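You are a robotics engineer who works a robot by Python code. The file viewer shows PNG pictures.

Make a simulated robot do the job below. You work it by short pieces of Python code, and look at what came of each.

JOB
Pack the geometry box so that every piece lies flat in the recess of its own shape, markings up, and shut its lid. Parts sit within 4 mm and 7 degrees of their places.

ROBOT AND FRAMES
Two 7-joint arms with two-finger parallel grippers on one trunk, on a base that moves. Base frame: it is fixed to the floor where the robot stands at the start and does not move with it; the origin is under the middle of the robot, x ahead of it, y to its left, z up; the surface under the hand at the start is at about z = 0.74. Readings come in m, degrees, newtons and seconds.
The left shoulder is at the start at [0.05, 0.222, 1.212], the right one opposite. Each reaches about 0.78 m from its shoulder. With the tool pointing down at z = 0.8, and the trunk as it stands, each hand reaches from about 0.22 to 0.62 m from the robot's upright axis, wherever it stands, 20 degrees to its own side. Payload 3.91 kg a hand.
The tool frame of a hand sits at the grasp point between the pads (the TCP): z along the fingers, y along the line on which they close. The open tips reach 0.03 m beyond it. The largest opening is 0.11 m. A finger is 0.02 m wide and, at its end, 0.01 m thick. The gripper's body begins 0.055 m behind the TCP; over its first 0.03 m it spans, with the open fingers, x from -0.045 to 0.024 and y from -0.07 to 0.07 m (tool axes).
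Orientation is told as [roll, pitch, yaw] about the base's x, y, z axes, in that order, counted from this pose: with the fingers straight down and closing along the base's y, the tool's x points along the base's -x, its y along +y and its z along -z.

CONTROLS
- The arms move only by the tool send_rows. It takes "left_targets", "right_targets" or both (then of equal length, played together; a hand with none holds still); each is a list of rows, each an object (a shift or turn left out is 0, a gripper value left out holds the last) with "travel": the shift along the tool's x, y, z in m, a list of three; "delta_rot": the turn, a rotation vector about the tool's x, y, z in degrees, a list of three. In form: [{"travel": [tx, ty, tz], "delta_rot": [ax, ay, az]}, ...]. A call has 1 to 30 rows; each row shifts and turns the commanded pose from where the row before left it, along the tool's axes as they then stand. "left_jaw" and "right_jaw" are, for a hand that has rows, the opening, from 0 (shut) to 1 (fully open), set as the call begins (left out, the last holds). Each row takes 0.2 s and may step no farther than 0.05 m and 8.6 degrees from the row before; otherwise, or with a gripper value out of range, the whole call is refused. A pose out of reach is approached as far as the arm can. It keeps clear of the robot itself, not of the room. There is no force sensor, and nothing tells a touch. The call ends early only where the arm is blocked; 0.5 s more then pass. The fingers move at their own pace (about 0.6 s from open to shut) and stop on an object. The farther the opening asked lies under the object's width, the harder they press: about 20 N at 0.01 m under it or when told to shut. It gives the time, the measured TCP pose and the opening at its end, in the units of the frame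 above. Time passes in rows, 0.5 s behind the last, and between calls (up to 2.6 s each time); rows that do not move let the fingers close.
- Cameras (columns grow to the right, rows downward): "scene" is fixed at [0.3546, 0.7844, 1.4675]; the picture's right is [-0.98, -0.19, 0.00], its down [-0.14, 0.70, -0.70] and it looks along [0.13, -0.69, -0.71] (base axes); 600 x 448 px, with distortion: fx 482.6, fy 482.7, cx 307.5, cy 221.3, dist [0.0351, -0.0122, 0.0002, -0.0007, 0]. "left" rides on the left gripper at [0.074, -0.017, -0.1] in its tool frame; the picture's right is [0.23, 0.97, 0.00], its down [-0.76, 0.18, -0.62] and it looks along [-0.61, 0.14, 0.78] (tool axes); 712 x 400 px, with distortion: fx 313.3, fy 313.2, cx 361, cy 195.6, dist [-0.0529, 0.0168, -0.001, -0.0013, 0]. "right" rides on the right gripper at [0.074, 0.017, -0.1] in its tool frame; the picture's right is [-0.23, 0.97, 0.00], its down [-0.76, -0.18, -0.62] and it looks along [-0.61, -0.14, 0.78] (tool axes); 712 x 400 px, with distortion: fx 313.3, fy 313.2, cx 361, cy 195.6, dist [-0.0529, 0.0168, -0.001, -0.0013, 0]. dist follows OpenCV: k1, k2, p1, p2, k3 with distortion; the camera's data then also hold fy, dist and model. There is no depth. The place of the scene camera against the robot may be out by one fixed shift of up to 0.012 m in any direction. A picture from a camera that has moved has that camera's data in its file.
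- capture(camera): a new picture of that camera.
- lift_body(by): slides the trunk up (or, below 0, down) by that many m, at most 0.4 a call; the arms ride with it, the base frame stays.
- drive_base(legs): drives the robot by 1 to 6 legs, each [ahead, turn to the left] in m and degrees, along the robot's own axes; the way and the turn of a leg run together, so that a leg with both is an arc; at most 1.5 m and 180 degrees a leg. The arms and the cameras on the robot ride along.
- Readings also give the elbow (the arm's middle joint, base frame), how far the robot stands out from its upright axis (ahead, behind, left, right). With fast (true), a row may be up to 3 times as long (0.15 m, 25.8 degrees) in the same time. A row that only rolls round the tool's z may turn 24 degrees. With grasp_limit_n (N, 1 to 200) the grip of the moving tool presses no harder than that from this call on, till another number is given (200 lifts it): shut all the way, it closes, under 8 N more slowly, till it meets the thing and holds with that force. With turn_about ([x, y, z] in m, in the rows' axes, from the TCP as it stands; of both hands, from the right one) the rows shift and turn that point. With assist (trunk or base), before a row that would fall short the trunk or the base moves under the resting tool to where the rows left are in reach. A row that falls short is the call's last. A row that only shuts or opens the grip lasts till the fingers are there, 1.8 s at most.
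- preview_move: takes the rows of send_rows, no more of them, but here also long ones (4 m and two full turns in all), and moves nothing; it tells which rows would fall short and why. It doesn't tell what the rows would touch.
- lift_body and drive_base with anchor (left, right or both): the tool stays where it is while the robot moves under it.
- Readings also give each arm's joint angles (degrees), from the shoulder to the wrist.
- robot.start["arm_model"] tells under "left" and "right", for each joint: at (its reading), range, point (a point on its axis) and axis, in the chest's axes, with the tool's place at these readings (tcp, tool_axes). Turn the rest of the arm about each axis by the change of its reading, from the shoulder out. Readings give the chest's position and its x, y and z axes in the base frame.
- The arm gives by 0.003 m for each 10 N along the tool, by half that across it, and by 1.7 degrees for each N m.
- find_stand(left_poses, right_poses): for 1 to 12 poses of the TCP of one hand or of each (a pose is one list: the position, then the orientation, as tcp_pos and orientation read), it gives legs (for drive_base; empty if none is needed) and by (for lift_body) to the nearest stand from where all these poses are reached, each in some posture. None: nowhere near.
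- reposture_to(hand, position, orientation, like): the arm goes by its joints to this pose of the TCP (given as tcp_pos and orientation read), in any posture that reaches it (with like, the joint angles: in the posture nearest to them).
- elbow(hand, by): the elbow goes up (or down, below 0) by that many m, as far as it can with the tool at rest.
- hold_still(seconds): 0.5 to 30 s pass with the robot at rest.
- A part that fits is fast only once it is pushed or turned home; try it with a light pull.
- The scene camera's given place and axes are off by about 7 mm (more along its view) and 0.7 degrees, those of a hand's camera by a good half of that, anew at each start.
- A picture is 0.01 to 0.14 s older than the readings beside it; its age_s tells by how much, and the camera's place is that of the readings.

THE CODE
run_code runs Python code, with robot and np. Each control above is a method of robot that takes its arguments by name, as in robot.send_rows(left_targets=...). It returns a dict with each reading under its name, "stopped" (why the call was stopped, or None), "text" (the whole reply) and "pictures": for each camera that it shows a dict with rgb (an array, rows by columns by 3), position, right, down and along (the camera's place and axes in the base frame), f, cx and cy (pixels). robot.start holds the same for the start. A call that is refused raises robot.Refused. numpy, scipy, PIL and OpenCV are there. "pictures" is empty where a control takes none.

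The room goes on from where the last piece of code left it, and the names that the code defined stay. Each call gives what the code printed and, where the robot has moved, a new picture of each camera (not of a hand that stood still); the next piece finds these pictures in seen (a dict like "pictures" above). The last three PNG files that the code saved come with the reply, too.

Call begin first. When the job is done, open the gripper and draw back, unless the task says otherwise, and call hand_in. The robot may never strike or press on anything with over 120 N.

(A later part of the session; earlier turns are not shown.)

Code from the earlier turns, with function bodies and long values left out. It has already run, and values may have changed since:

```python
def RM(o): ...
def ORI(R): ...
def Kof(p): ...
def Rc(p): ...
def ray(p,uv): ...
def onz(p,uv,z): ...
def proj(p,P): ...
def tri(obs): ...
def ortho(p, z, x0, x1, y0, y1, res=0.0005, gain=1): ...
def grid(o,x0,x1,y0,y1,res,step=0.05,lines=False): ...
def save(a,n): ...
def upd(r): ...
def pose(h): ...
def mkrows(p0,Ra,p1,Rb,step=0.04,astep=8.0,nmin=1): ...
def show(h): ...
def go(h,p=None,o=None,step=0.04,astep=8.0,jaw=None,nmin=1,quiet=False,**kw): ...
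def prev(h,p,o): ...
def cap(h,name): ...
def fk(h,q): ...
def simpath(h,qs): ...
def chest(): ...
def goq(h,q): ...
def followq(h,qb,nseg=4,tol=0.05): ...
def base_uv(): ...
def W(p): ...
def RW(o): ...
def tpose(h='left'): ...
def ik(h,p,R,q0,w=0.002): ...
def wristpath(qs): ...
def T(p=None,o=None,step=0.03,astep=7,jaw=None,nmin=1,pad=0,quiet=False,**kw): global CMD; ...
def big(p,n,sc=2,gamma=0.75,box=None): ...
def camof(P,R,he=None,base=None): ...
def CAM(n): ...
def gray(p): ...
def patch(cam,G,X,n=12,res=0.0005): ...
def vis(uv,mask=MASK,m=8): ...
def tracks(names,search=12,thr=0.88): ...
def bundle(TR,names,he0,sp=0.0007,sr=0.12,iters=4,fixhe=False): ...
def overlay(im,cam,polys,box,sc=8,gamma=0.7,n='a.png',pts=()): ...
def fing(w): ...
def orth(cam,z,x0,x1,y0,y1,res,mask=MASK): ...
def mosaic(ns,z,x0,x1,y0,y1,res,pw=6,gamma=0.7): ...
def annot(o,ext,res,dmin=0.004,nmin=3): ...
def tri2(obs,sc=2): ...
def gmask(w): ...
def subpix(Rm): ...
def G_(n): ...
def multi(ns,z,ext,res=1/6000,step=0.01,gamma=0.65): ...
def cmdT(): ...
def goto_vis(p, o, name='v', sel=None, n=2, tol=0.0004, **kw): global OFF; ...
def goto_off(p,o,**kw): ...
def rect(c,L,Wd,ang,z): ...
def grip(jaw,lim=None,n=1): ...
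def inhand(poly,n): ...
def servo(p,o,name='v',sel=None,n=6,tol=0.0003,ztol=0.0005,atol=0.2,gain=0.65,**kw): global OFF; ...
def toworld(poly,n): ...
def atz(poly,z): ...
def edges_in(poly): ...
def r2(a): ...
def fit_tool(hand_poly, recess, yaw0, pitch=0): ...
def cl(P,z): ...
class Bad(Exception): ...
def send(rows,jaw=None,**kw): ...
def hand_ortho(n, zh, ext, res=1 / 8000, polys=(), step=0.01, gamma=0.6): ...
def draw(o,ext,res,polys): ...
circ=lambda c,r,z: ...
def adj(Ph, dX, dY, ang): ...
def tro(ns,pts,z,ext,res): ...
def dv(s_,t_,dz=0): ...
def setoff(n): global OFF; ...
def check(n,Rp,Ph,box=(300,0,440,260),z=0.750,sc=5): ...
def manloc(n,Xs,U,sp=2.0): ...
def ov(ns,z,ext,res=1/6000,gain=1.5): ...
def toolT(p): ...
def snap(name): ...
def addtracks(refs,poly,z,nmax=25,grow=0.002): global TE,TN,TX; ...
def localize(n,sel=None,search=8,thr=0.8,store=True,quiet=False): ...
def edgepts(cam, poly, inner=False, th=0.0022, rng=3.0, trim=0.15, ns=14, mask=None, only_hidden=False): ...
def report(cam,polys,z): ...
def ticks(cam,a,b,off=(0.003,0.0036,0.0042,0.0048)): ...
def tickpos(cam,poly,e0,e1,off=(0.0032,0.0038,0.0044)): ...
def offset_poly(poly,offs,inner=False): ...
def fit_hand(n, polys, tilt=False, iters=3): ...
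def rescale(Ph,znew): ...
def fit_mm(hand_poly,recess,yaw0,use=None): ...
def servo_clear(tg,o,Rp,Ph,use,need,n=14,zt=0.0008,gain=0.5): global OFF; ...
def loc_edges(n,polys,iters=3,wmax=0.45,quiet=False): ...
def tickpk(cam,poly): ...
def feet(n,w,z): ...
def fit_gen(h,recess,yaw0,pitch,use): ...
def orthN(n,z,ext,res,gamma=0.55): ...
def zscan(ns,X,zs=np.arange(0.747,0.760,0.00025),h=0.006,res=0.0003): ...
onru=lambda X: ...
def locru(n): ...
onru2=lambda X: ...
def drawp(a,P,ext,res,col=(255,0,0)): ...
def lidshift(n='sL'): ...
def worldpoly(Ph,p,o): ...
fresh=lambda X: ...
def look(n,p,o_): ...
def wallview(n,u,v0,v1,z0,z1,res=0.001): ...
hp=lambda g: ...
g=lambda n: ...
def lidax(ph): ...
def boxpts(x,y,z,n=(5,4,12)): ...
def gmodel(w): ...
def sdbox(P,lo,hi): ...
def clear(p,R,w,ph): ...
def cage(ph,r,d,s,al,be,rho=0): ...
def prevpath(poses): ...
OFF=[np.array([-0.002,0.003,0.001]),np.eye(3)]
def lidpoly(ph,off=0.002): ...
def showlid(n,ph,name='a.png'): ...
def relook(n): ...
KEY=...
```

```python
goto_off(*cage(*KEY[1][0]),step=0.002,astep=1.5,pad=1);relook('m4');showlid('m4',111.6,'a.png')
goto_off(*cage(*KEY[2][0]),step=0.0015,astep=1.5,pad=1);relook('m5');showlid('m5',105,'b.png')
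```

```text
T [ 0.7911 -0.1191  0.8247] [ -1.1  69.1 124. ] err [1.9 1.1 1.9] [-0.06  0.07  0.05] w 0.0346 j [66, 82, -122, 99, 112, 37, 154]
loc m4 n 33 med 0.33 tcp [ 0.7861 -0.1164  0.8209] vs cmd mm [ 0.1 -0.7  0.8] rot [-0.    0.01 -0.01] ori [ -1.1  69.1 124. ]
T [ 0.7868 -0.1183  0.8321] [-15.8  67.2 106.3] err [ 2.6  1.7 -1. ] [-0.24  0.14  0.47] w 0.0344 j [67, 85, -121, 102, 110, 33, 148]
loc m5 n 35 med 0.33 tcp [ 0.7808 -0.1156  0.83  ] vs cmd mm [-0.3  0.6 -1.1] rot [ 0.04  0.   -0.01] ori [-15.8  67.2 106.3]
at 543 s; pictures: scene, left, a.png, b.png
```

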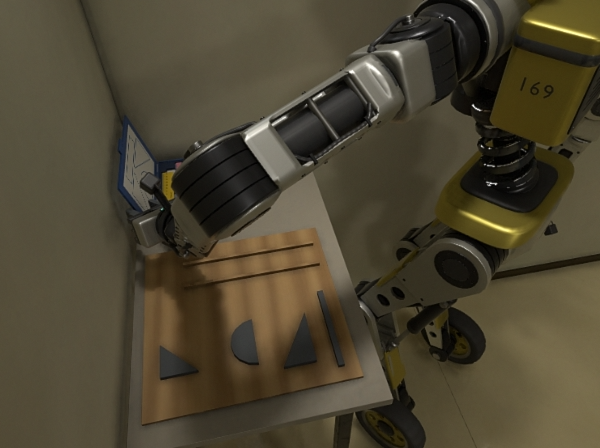

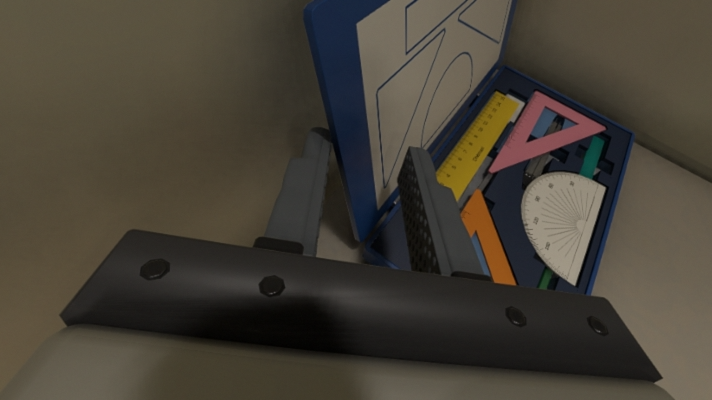

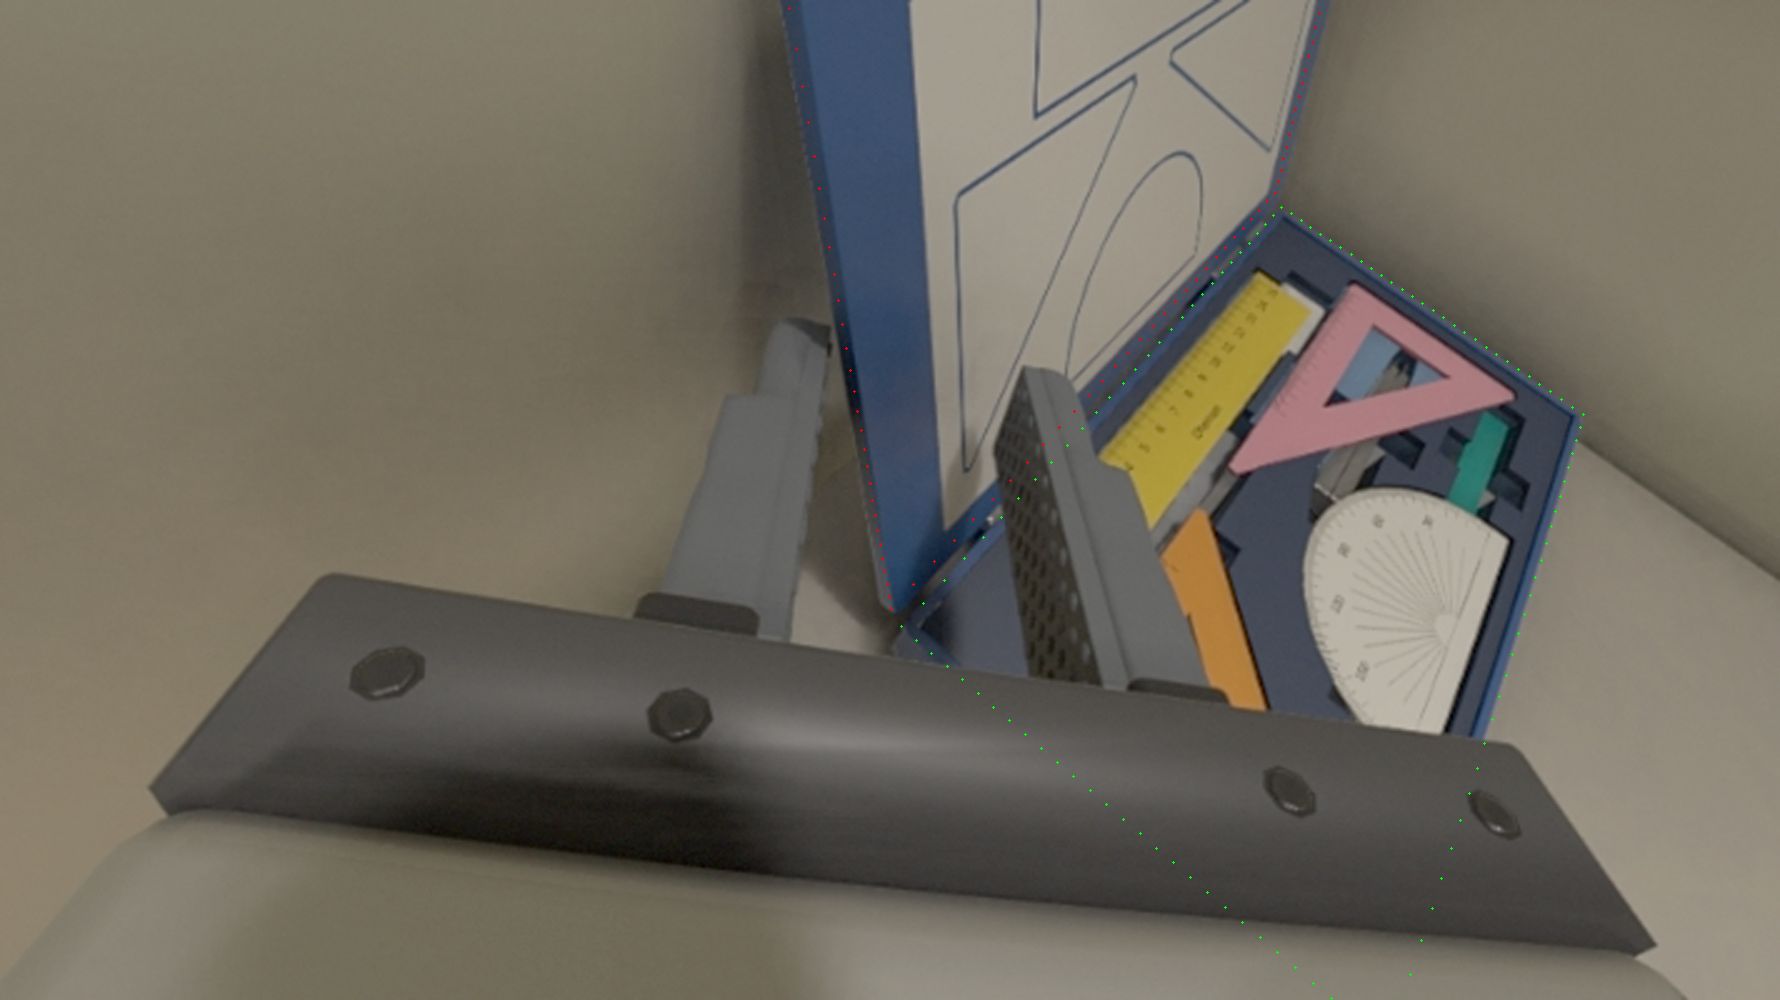

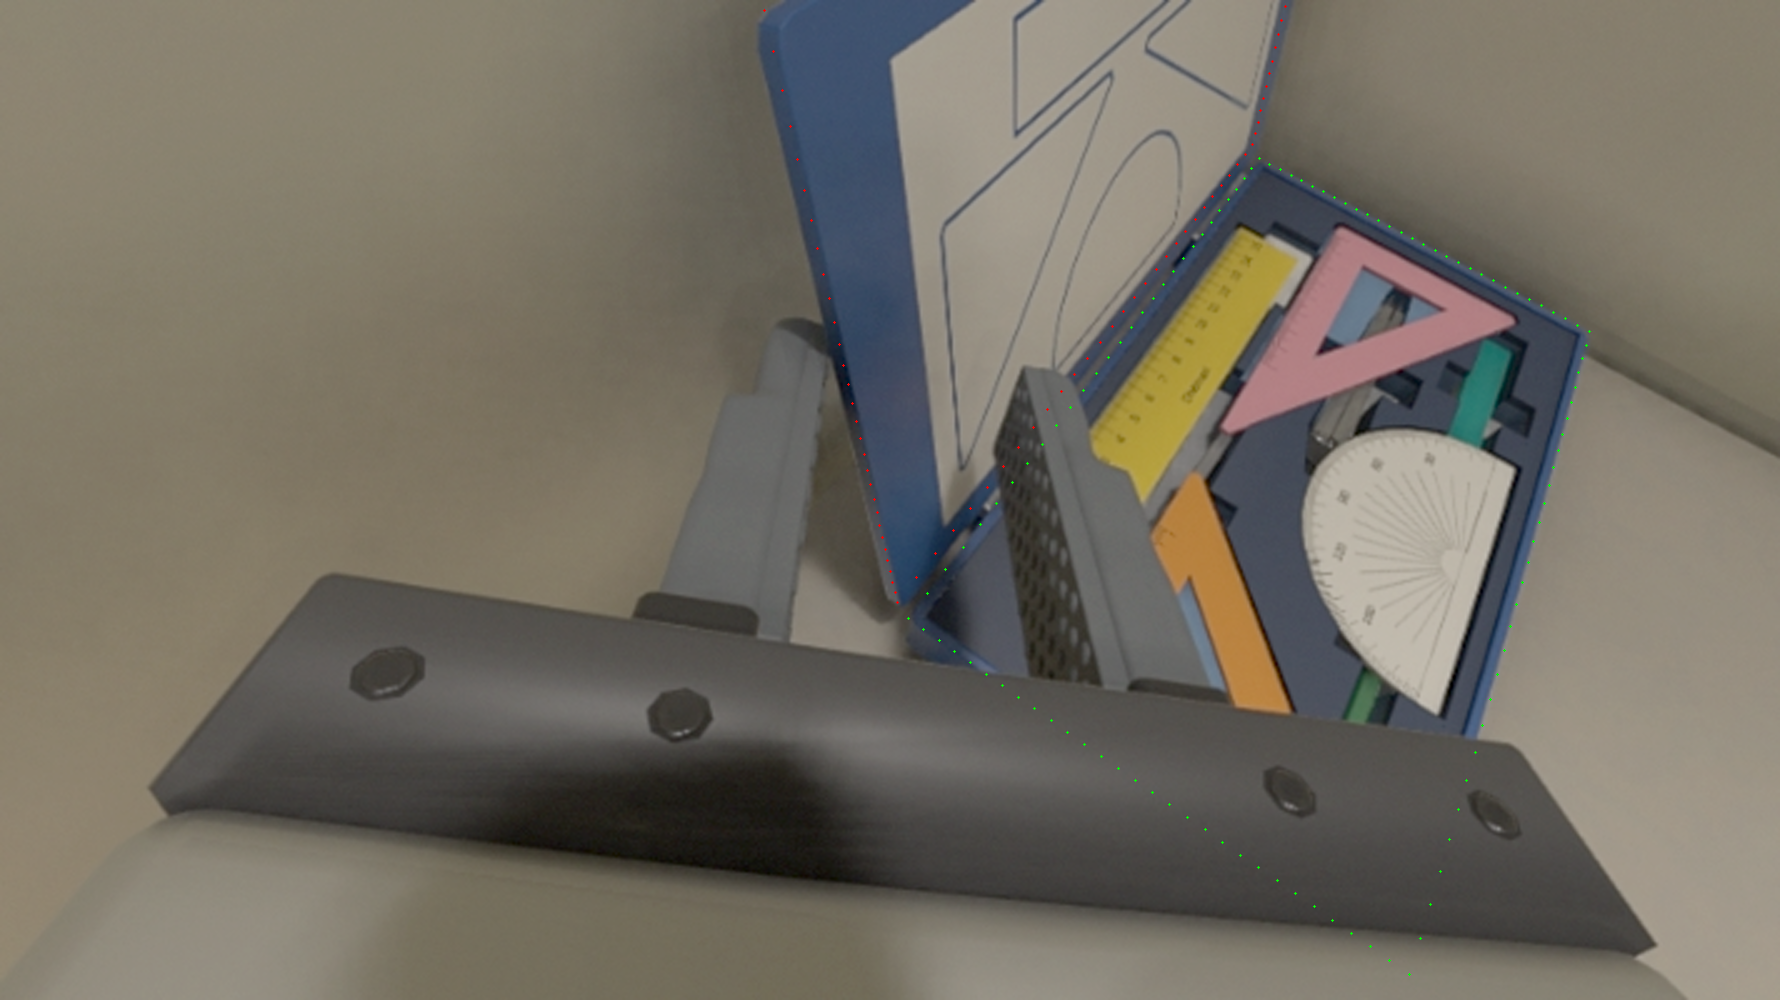

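```python
grip(0.029/0.11,None,2)
goto_off(*cage(*KEY[3][0]),step=0.002,astep=1.5,pad=1);relook('m6')
goto_off(*cage(*KEY[4][0]),step=0.002,astep=1.5,pad=1);relook('m7');showlid('m7',88,'a.png')
goto_off(*cage(*KEY[5][0]),step=0.002,astep=1.5,pad=2);relook('m8');showlid('m8',68,'b.png')
```

```text
grip w 0.0295 t 544.1
T [ 0.7813 -0.1171  0.8464] [-26.4  63.9  88.8] err [ 3.2  2.5 -0.5] [0.11 0.01 0.08] w 0.0294 j [69, 88, -119, 102, 98, 26, 150]
loc m6 n 38 med 0.42 tcp [ 0.7755 -0.1154  0.8438] vs cmd mm [ 0.9 -0.3  0. ] rot [0.   0.01 0.09] ori [-26.4  63.9  88.9]
T [ 0.769  -0.1151  0.8605] [-32.6  60.2  77.4] err [1.6 3.3 0.5] [-0.14 -0.03 -0.01] w 0.0293 j [70, 92, -117, 105, 89, 20, 152]
loc m7 n 40 med 0.45 tcp [ 0.7649 -0.1129  0.8572] vs cmd mm [0.  1.3 0.3] rot [0.   0.02 0.06] ori [-32.6  60.2  77.5]
T [ 0.7552 -0.117   0.8678] [-40.7  53.5  61.1] err [ 3.2  1.8 -0.6] [-0.33 -0.06  0.09] w 0.0293 j [69, 94, -113, 107, 68, 15, 160]
loc m8 n 36 med 0.44 tcp [ 0.75   -0.1139  0.8662] vs cmd mm [ 0.5 -0.6  0.6] rot [-0.02  0.    0.01] ori [-40.7  53.5  61.1]
at 551 s; pictures: scene, left, a.png, b.png
```

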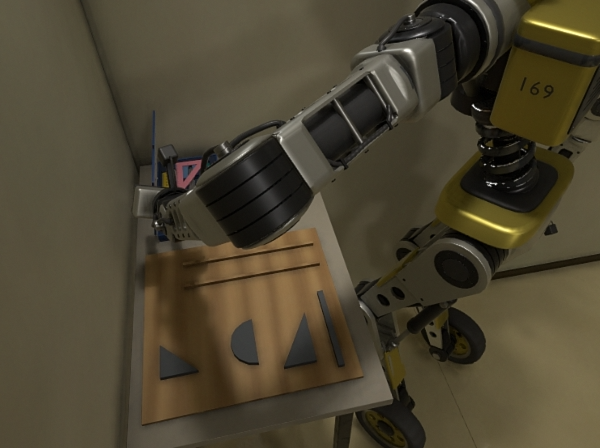

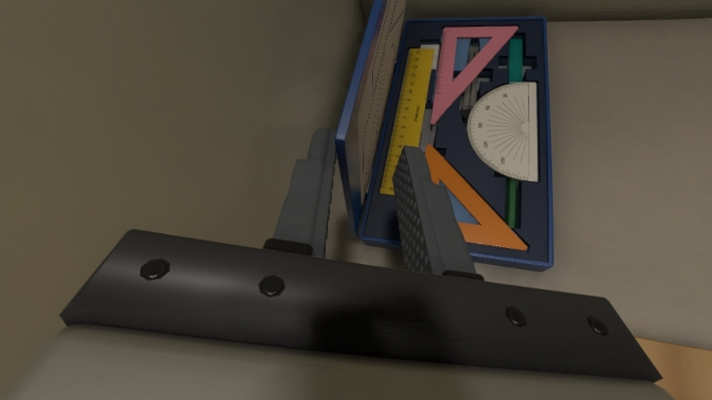

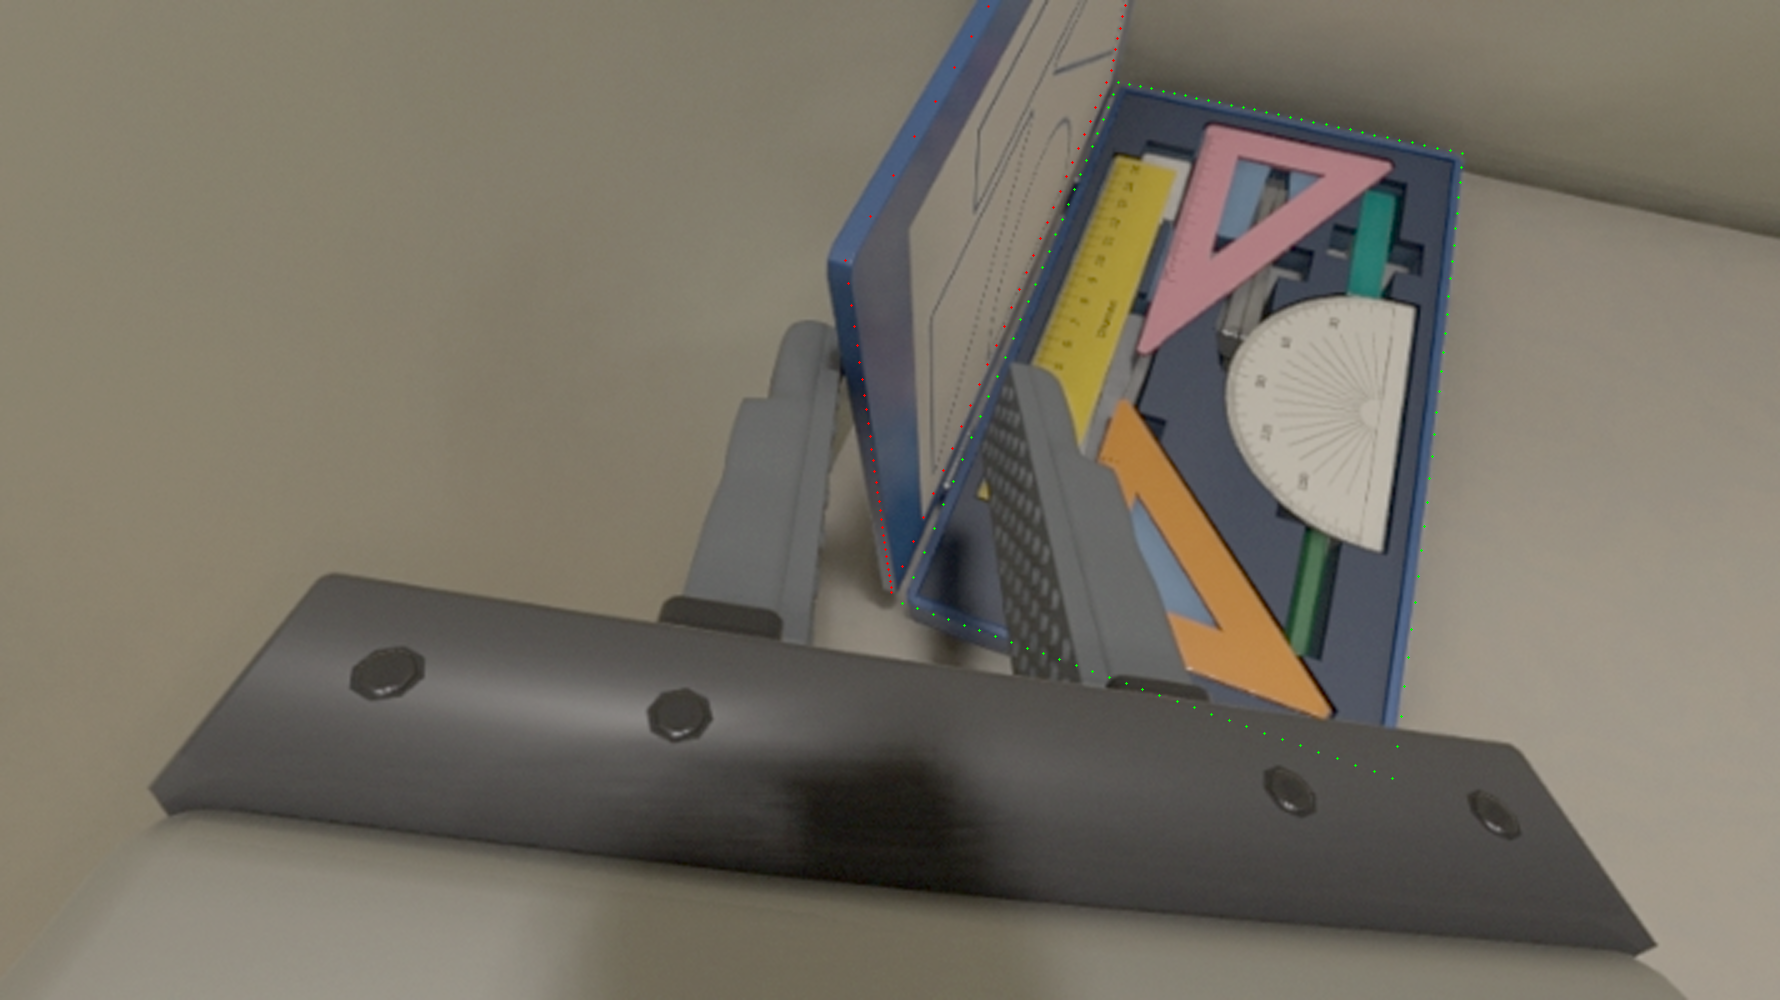

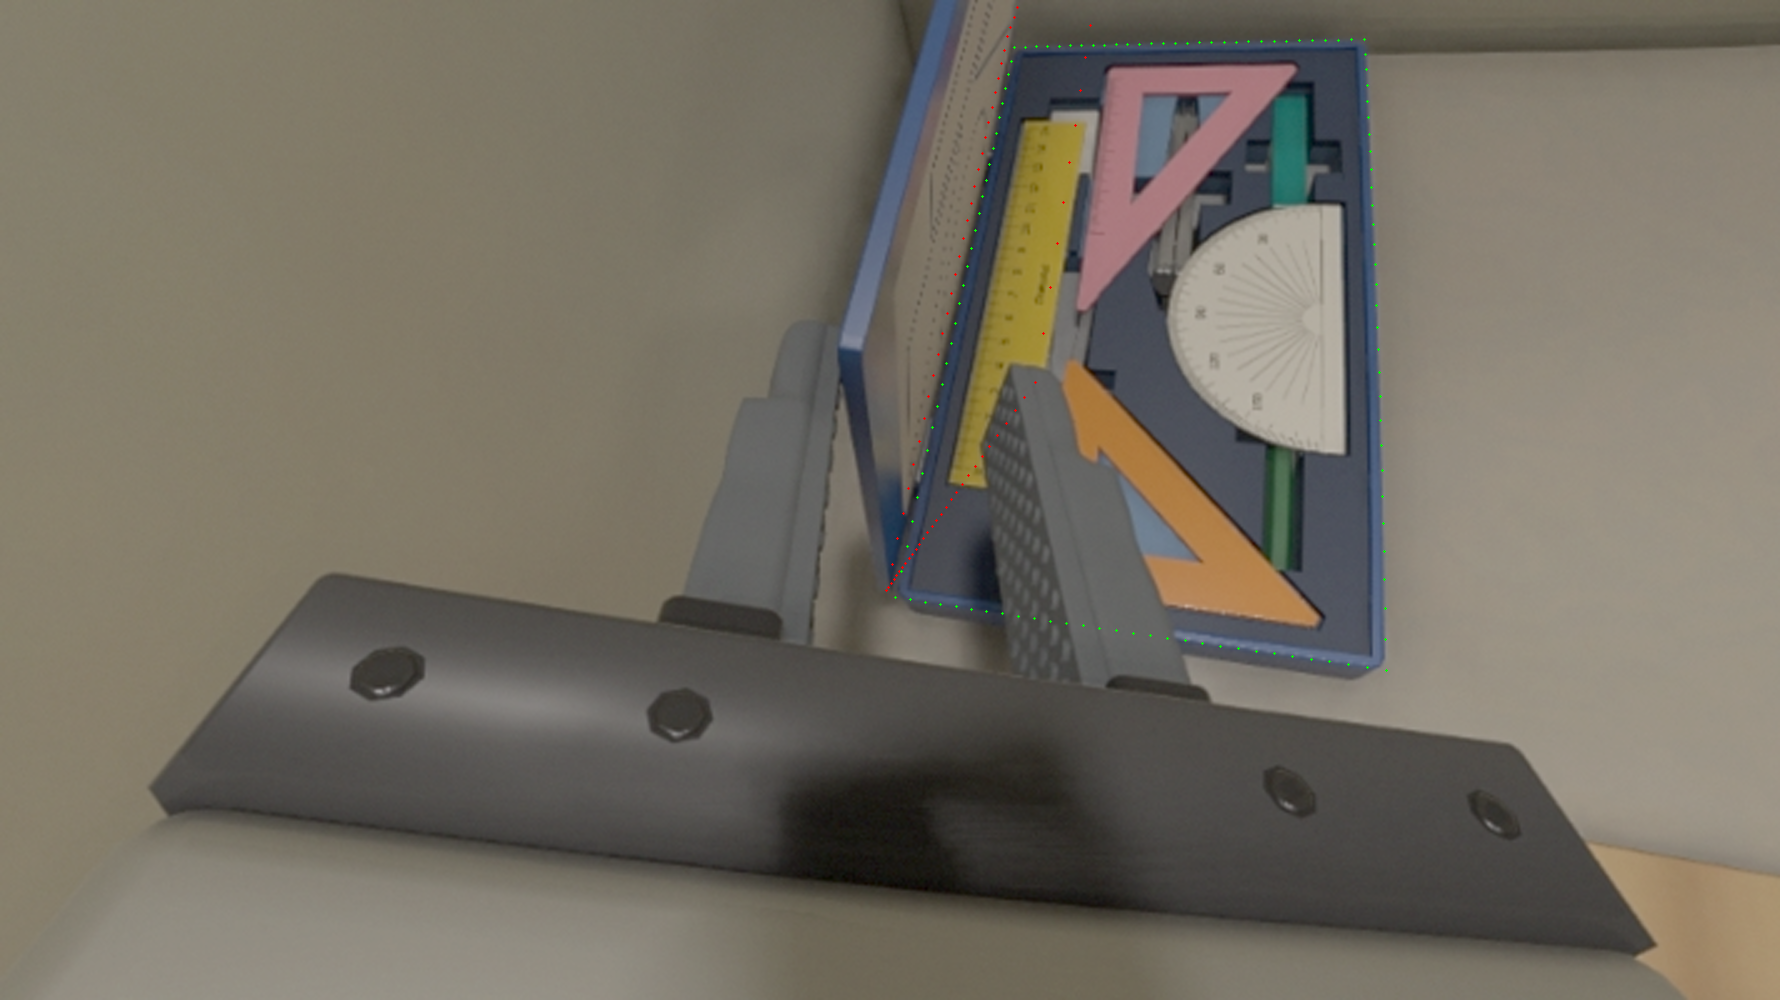

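```python
t=prevpath([(p-OFF[0],R) for p,R in [cage(*k) for k,w in KEY[6:]]]);print(t)
if t.startswith('every'):
    goto_off(*cage(*KEY[6][0]),step=0.003,astep=1.5,pad=1);relook('m9');showlid('m9',65,'a.png')
    goto_off(*cage(50,.115,.018,.001,8,31,2),step=0.003,astep=1.5)
    goto_off(*cage(*KEY[7][0]),step=0.003,astep=1.5,pad=2);snap('m10');localize('m10',sel=fresh,thr=0.7);showlid('m10',43,'b.png')
```

```text
every row is in reach
T [ 0.7291 -0.1154  0.8672] [-47.6  41.5  43.1] err [ 2.8  2.5 -0.6] [-0.05  0.16  0.11] w 0.0297 j [64, 96, -107, 110, 46, 12, 165]
loc m9 n 35 med 0.46 tcp [ 0.7245 -0.1127  0.866 ] vs cmd mm [0.3 0.4 0.4] rot [-0.01  0.    0.05] ori [-47.6  41.5  43.1]
T [ 0.7138 -0.1161  0.8579] [-51.1  34.9  32.8] err [2.9 2.4 0.6] [-0.07  0.22  0.22] w 0.0297 j [61, 95, -107, 109, 38, 14, 162]
T [ 0.7012 -0.1178  0.8451] [-53.2  28.3  24.4] err [3.8 1.3 0.6] [-0.24  0.3   0.13] w 0.0298 j [61, 93, -108, 109, 36, 15, 153]
loc m10 n 17 med 0.66 tcp [ 0.6962 -0.1152  0.8431] vs cmd mm [ 0.5 -1.3  0.4] rot [ 0.01 -0.    0.07] ori [-53.2  28.3  24.5]
at 558 s; pictures: scene, left, a.png, b.png
```

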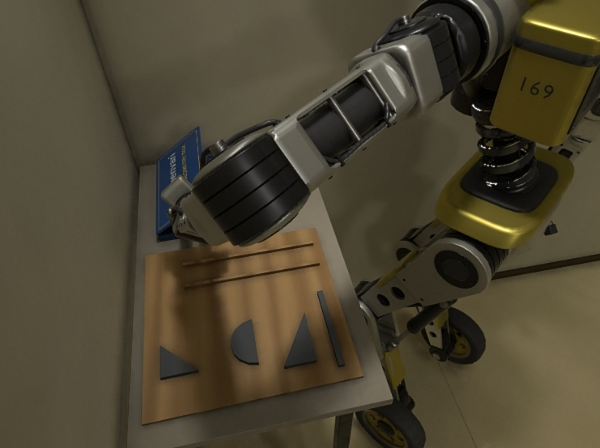

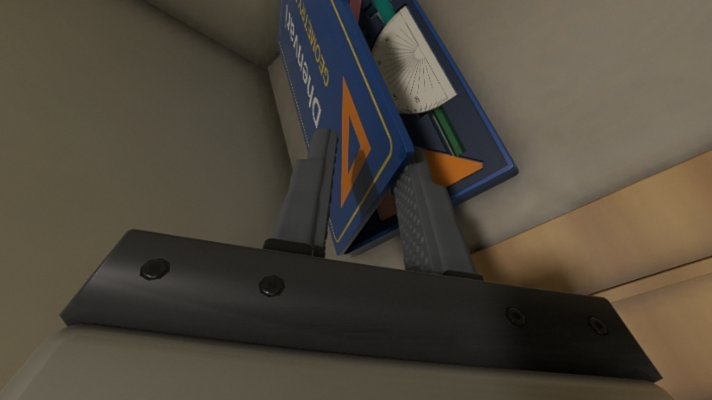

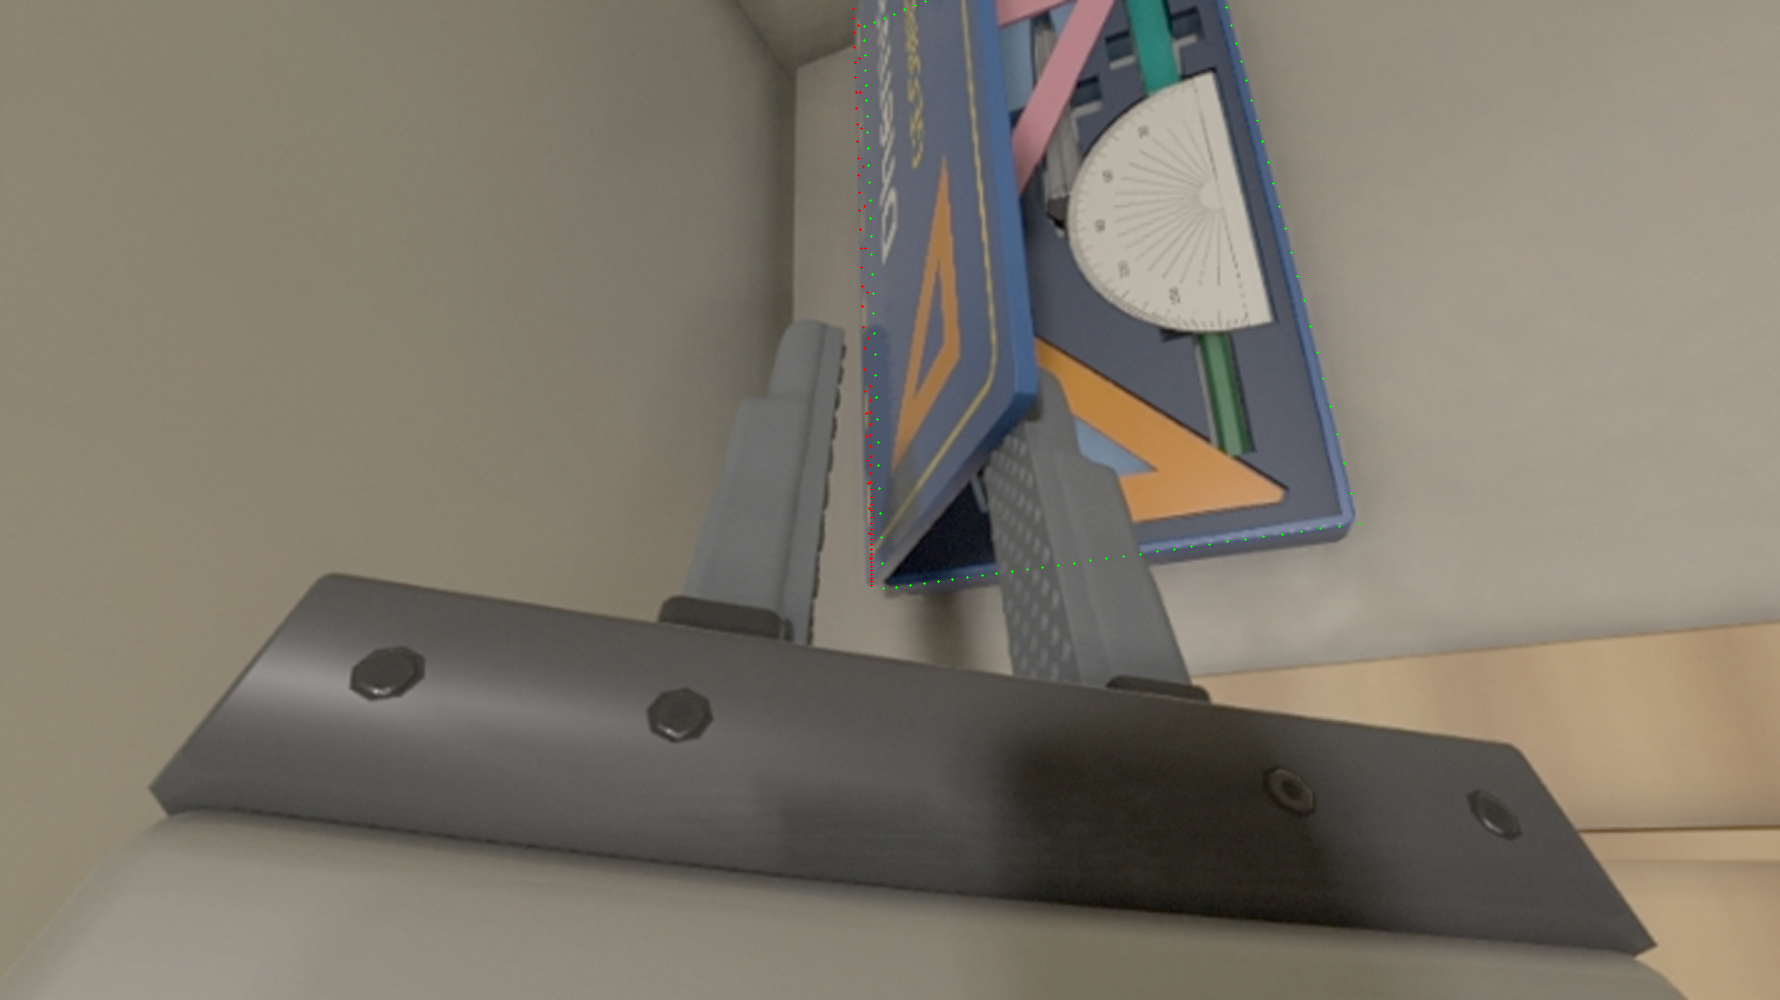

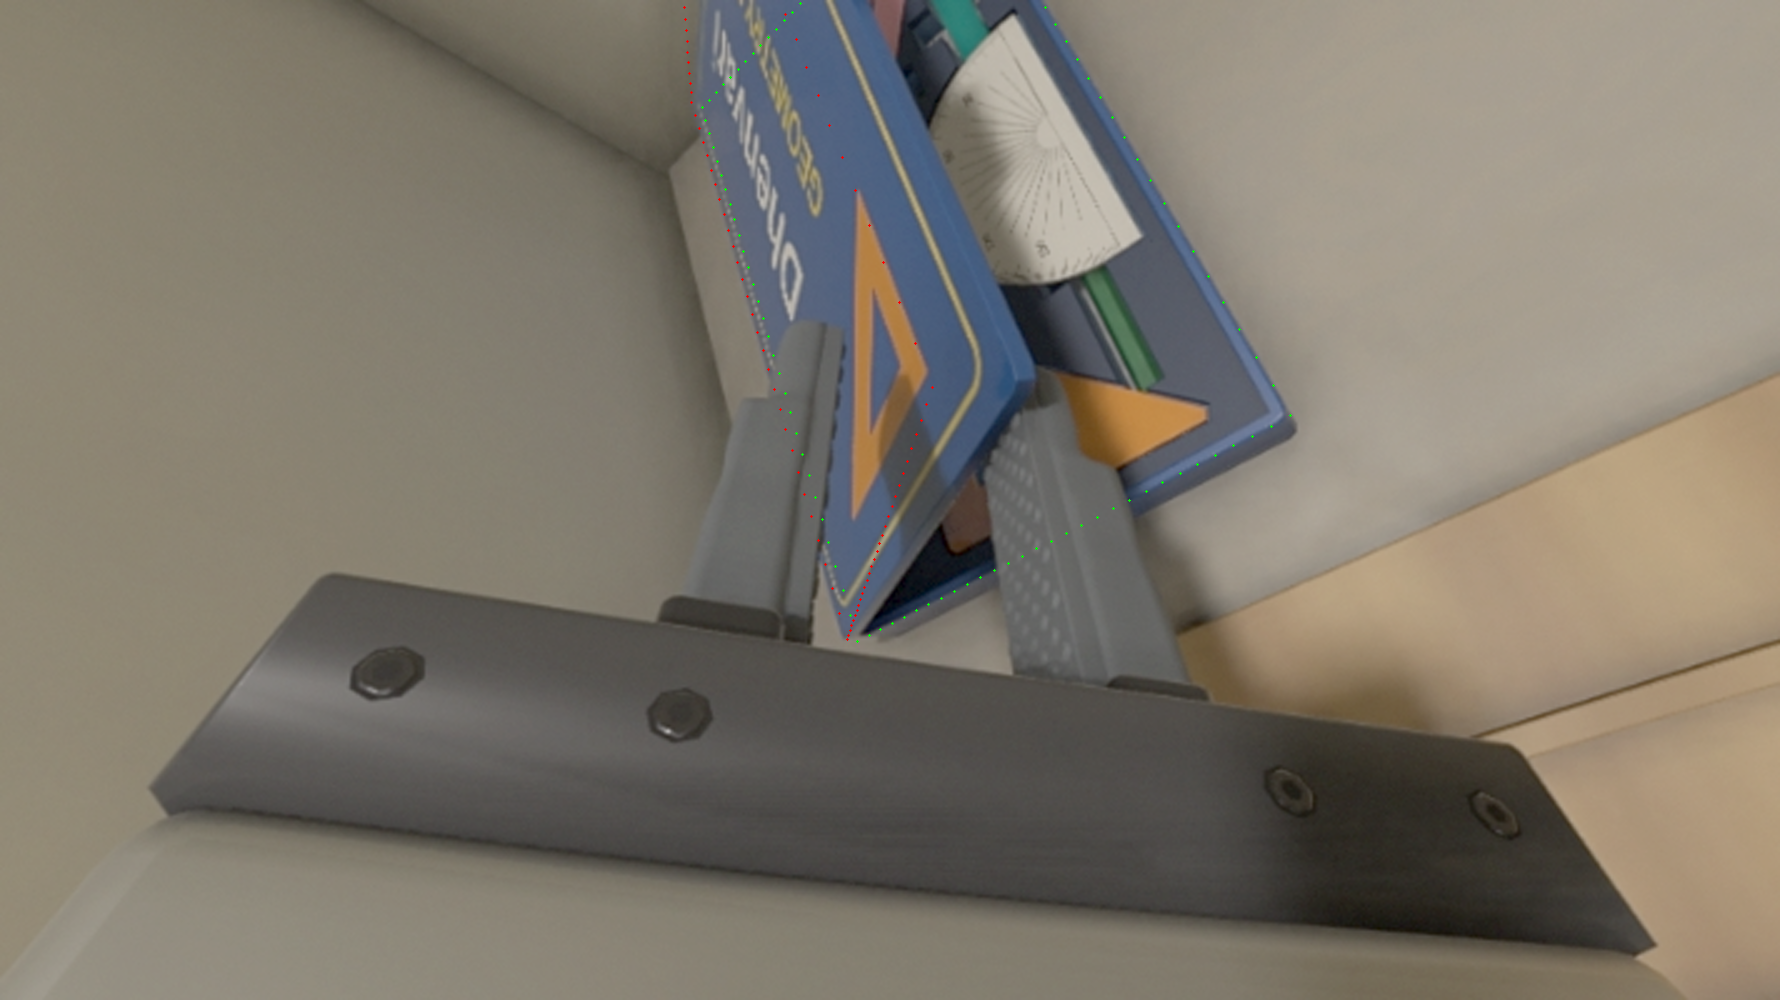

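```python
setoff('m10');print(OFF[0])
goto_off(*cage(32,.115,.0175,.004,3.5,33.5,0),step=0.003,astep=1.5)
goto_off(*cage(*KEY[8][0]),step=0.003,astep=1.5)
goto_off(*cage(*KEY[9][0]),step=0.002,astep=1.5,pad=1);snap('m11');showlid('m11',12,'a.png')
```

```text
[-0.0013  0.0039 -0.0014]
T [ 0.6894 -0.1166  0.8329] [-53.6  21.6  18.3] err [ 1.2  2.  -0.8] [-0.25  0.43 -0.09] w 0.0297 j [60, 92, -109, 109, 34, 14, 146]
T [ 0.6841 -0.1175  0.8239] [-53.3  16.1  13.8] err [2.4 2.2 0.1] [-0.19  0.2   0.26] w 0.0297 j [60, 91, -109, 109, 33, 13, 140]
T [ 0.6761 -0.1189  0.8049] [-51.4   7.8   6.1] err [ 2.8  1.8 -2.1] [-0.05  0.   -0.11] w 0.0298 j [59, 89, -109, 108, 27, 11, 134]
at 563 s; pictures: scene, left, a.png
```

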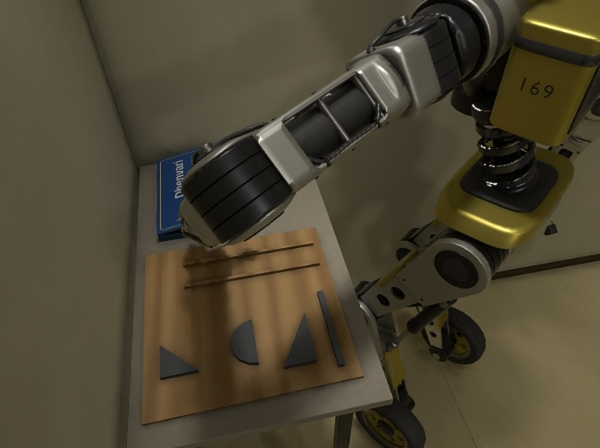

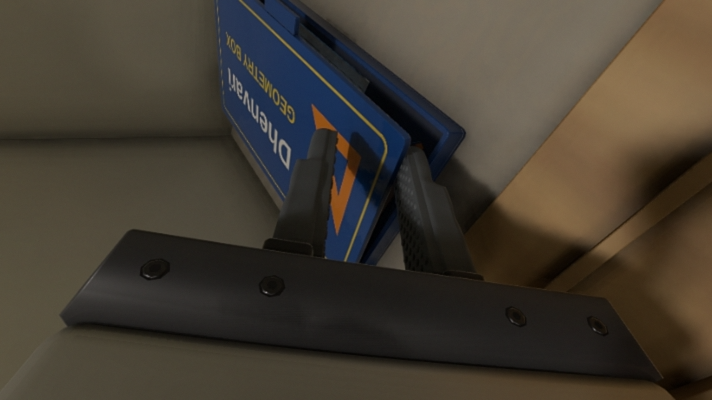

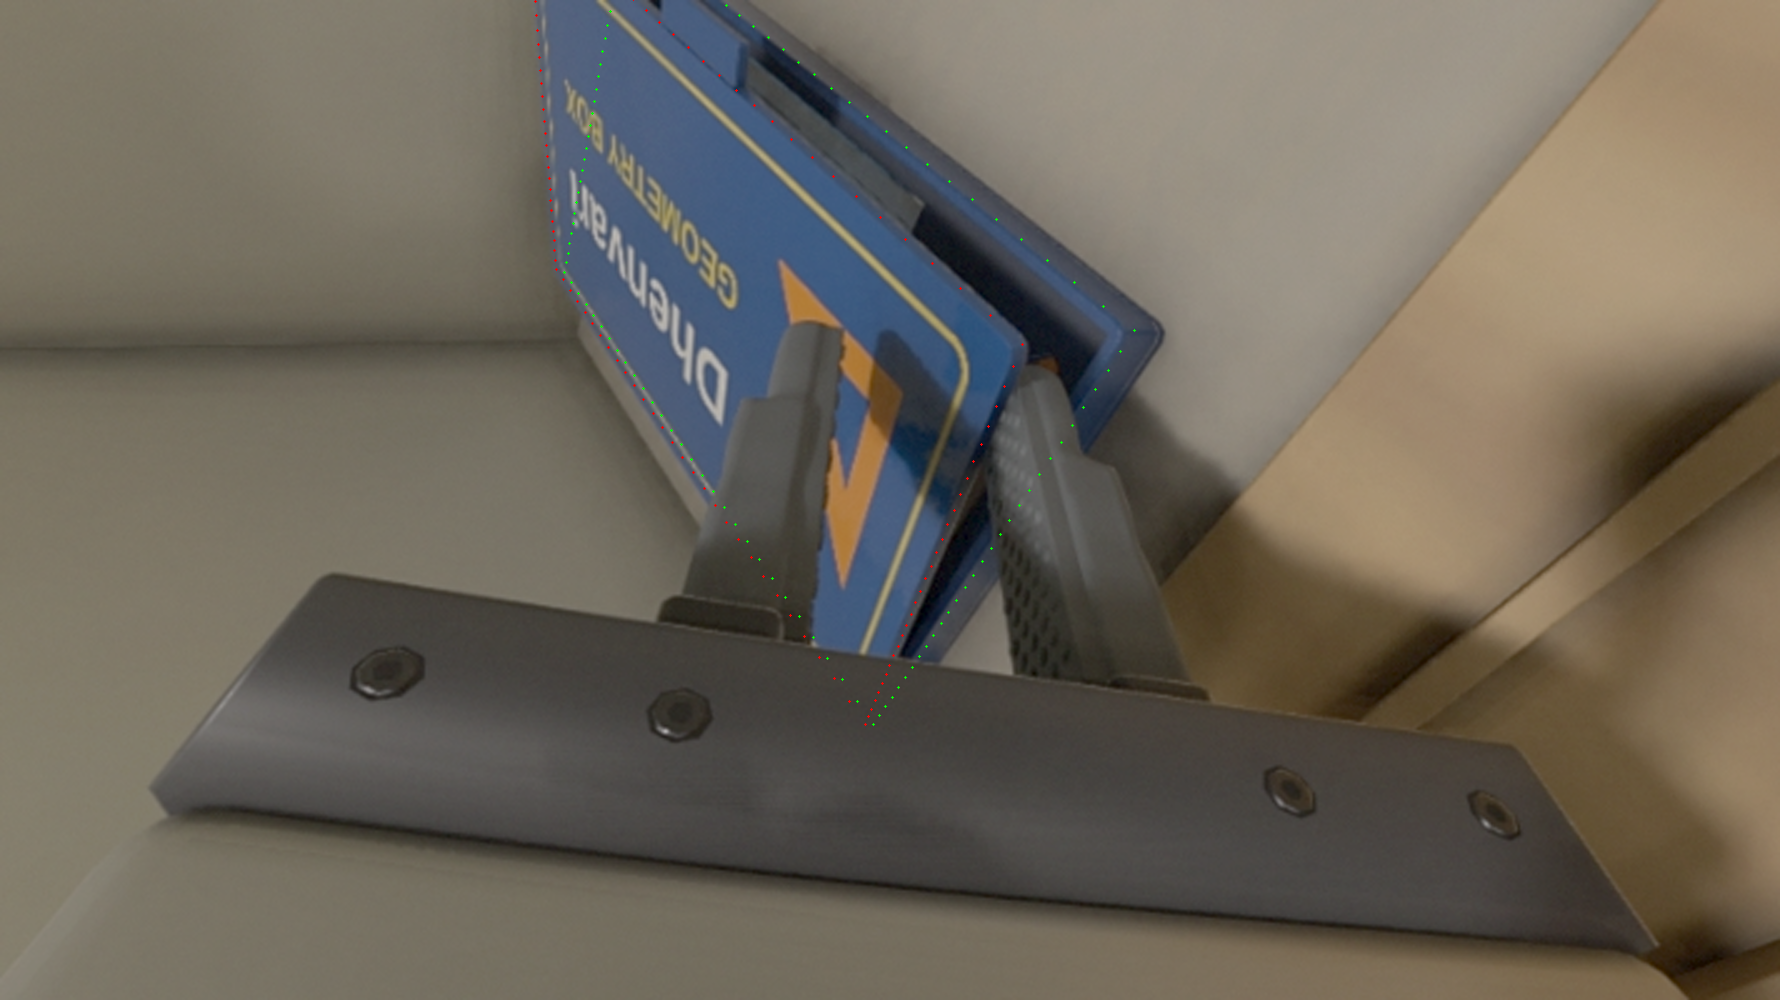

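```python
for k,w in KEY[10:]:
    goto_off(*cage(*k),step=0.0012,astep=1.0)
snap('m12');showlid('m12',4,'a.png')
goto_off(*cage(4.0,.115,-.003,.012,0,40,0),step=0.001,pad=1)
goto_off(*cage(5.0,.115,-.015,.012,0,40,0),step=0.003,pad=1)
snap('m13');showlid('m13',0,'b.png')
```

```text
T [ 0.6731 -0.1175  0.8039] [-49.7   5.1   4.1] err [ 1.9  1.4 -0.3] [-0.12  0.11 -0.17] w 0.0298 j [59, 89, -109, 108, 19, 9, 139]
T [ 0.6722 -0.1143  0.7988] [-49.8   3.4   2.9] err [ 2.5  1.6 -2.1] [-0.12  0.17  0.13] w 0.0295 j [58, 89, -109, 108, 24, 9, 131]
T [ 0.672  -0.1122  0.7985] [-50.1   2.4   1.8] err [ 2.9  1.5 -1.4] [-0.37  0.05 -0.22] w 0.0294 j [58, 89, -109, 108, 25, 10, 129]
T [ 0.6706 -0.1082  0.8012] [-49.9   2.4   1.8] err [ 1.7  1.6 -0.9] [-0.17  0.35  0.02] w 0.0295 j [58, 90, -109, 109, 24, 10, 130]
T [ 0.6724 -0.0967  0.8101] [-49.8   2.7   2.2] err [ 3.1  4.  -1.7] [-0.09  0.06 -0.08] w 0.0295 j [56, 93, -107, 110, 16, 11, 138]
at 569 s; pictures: scene, left, a.png, b.png
```

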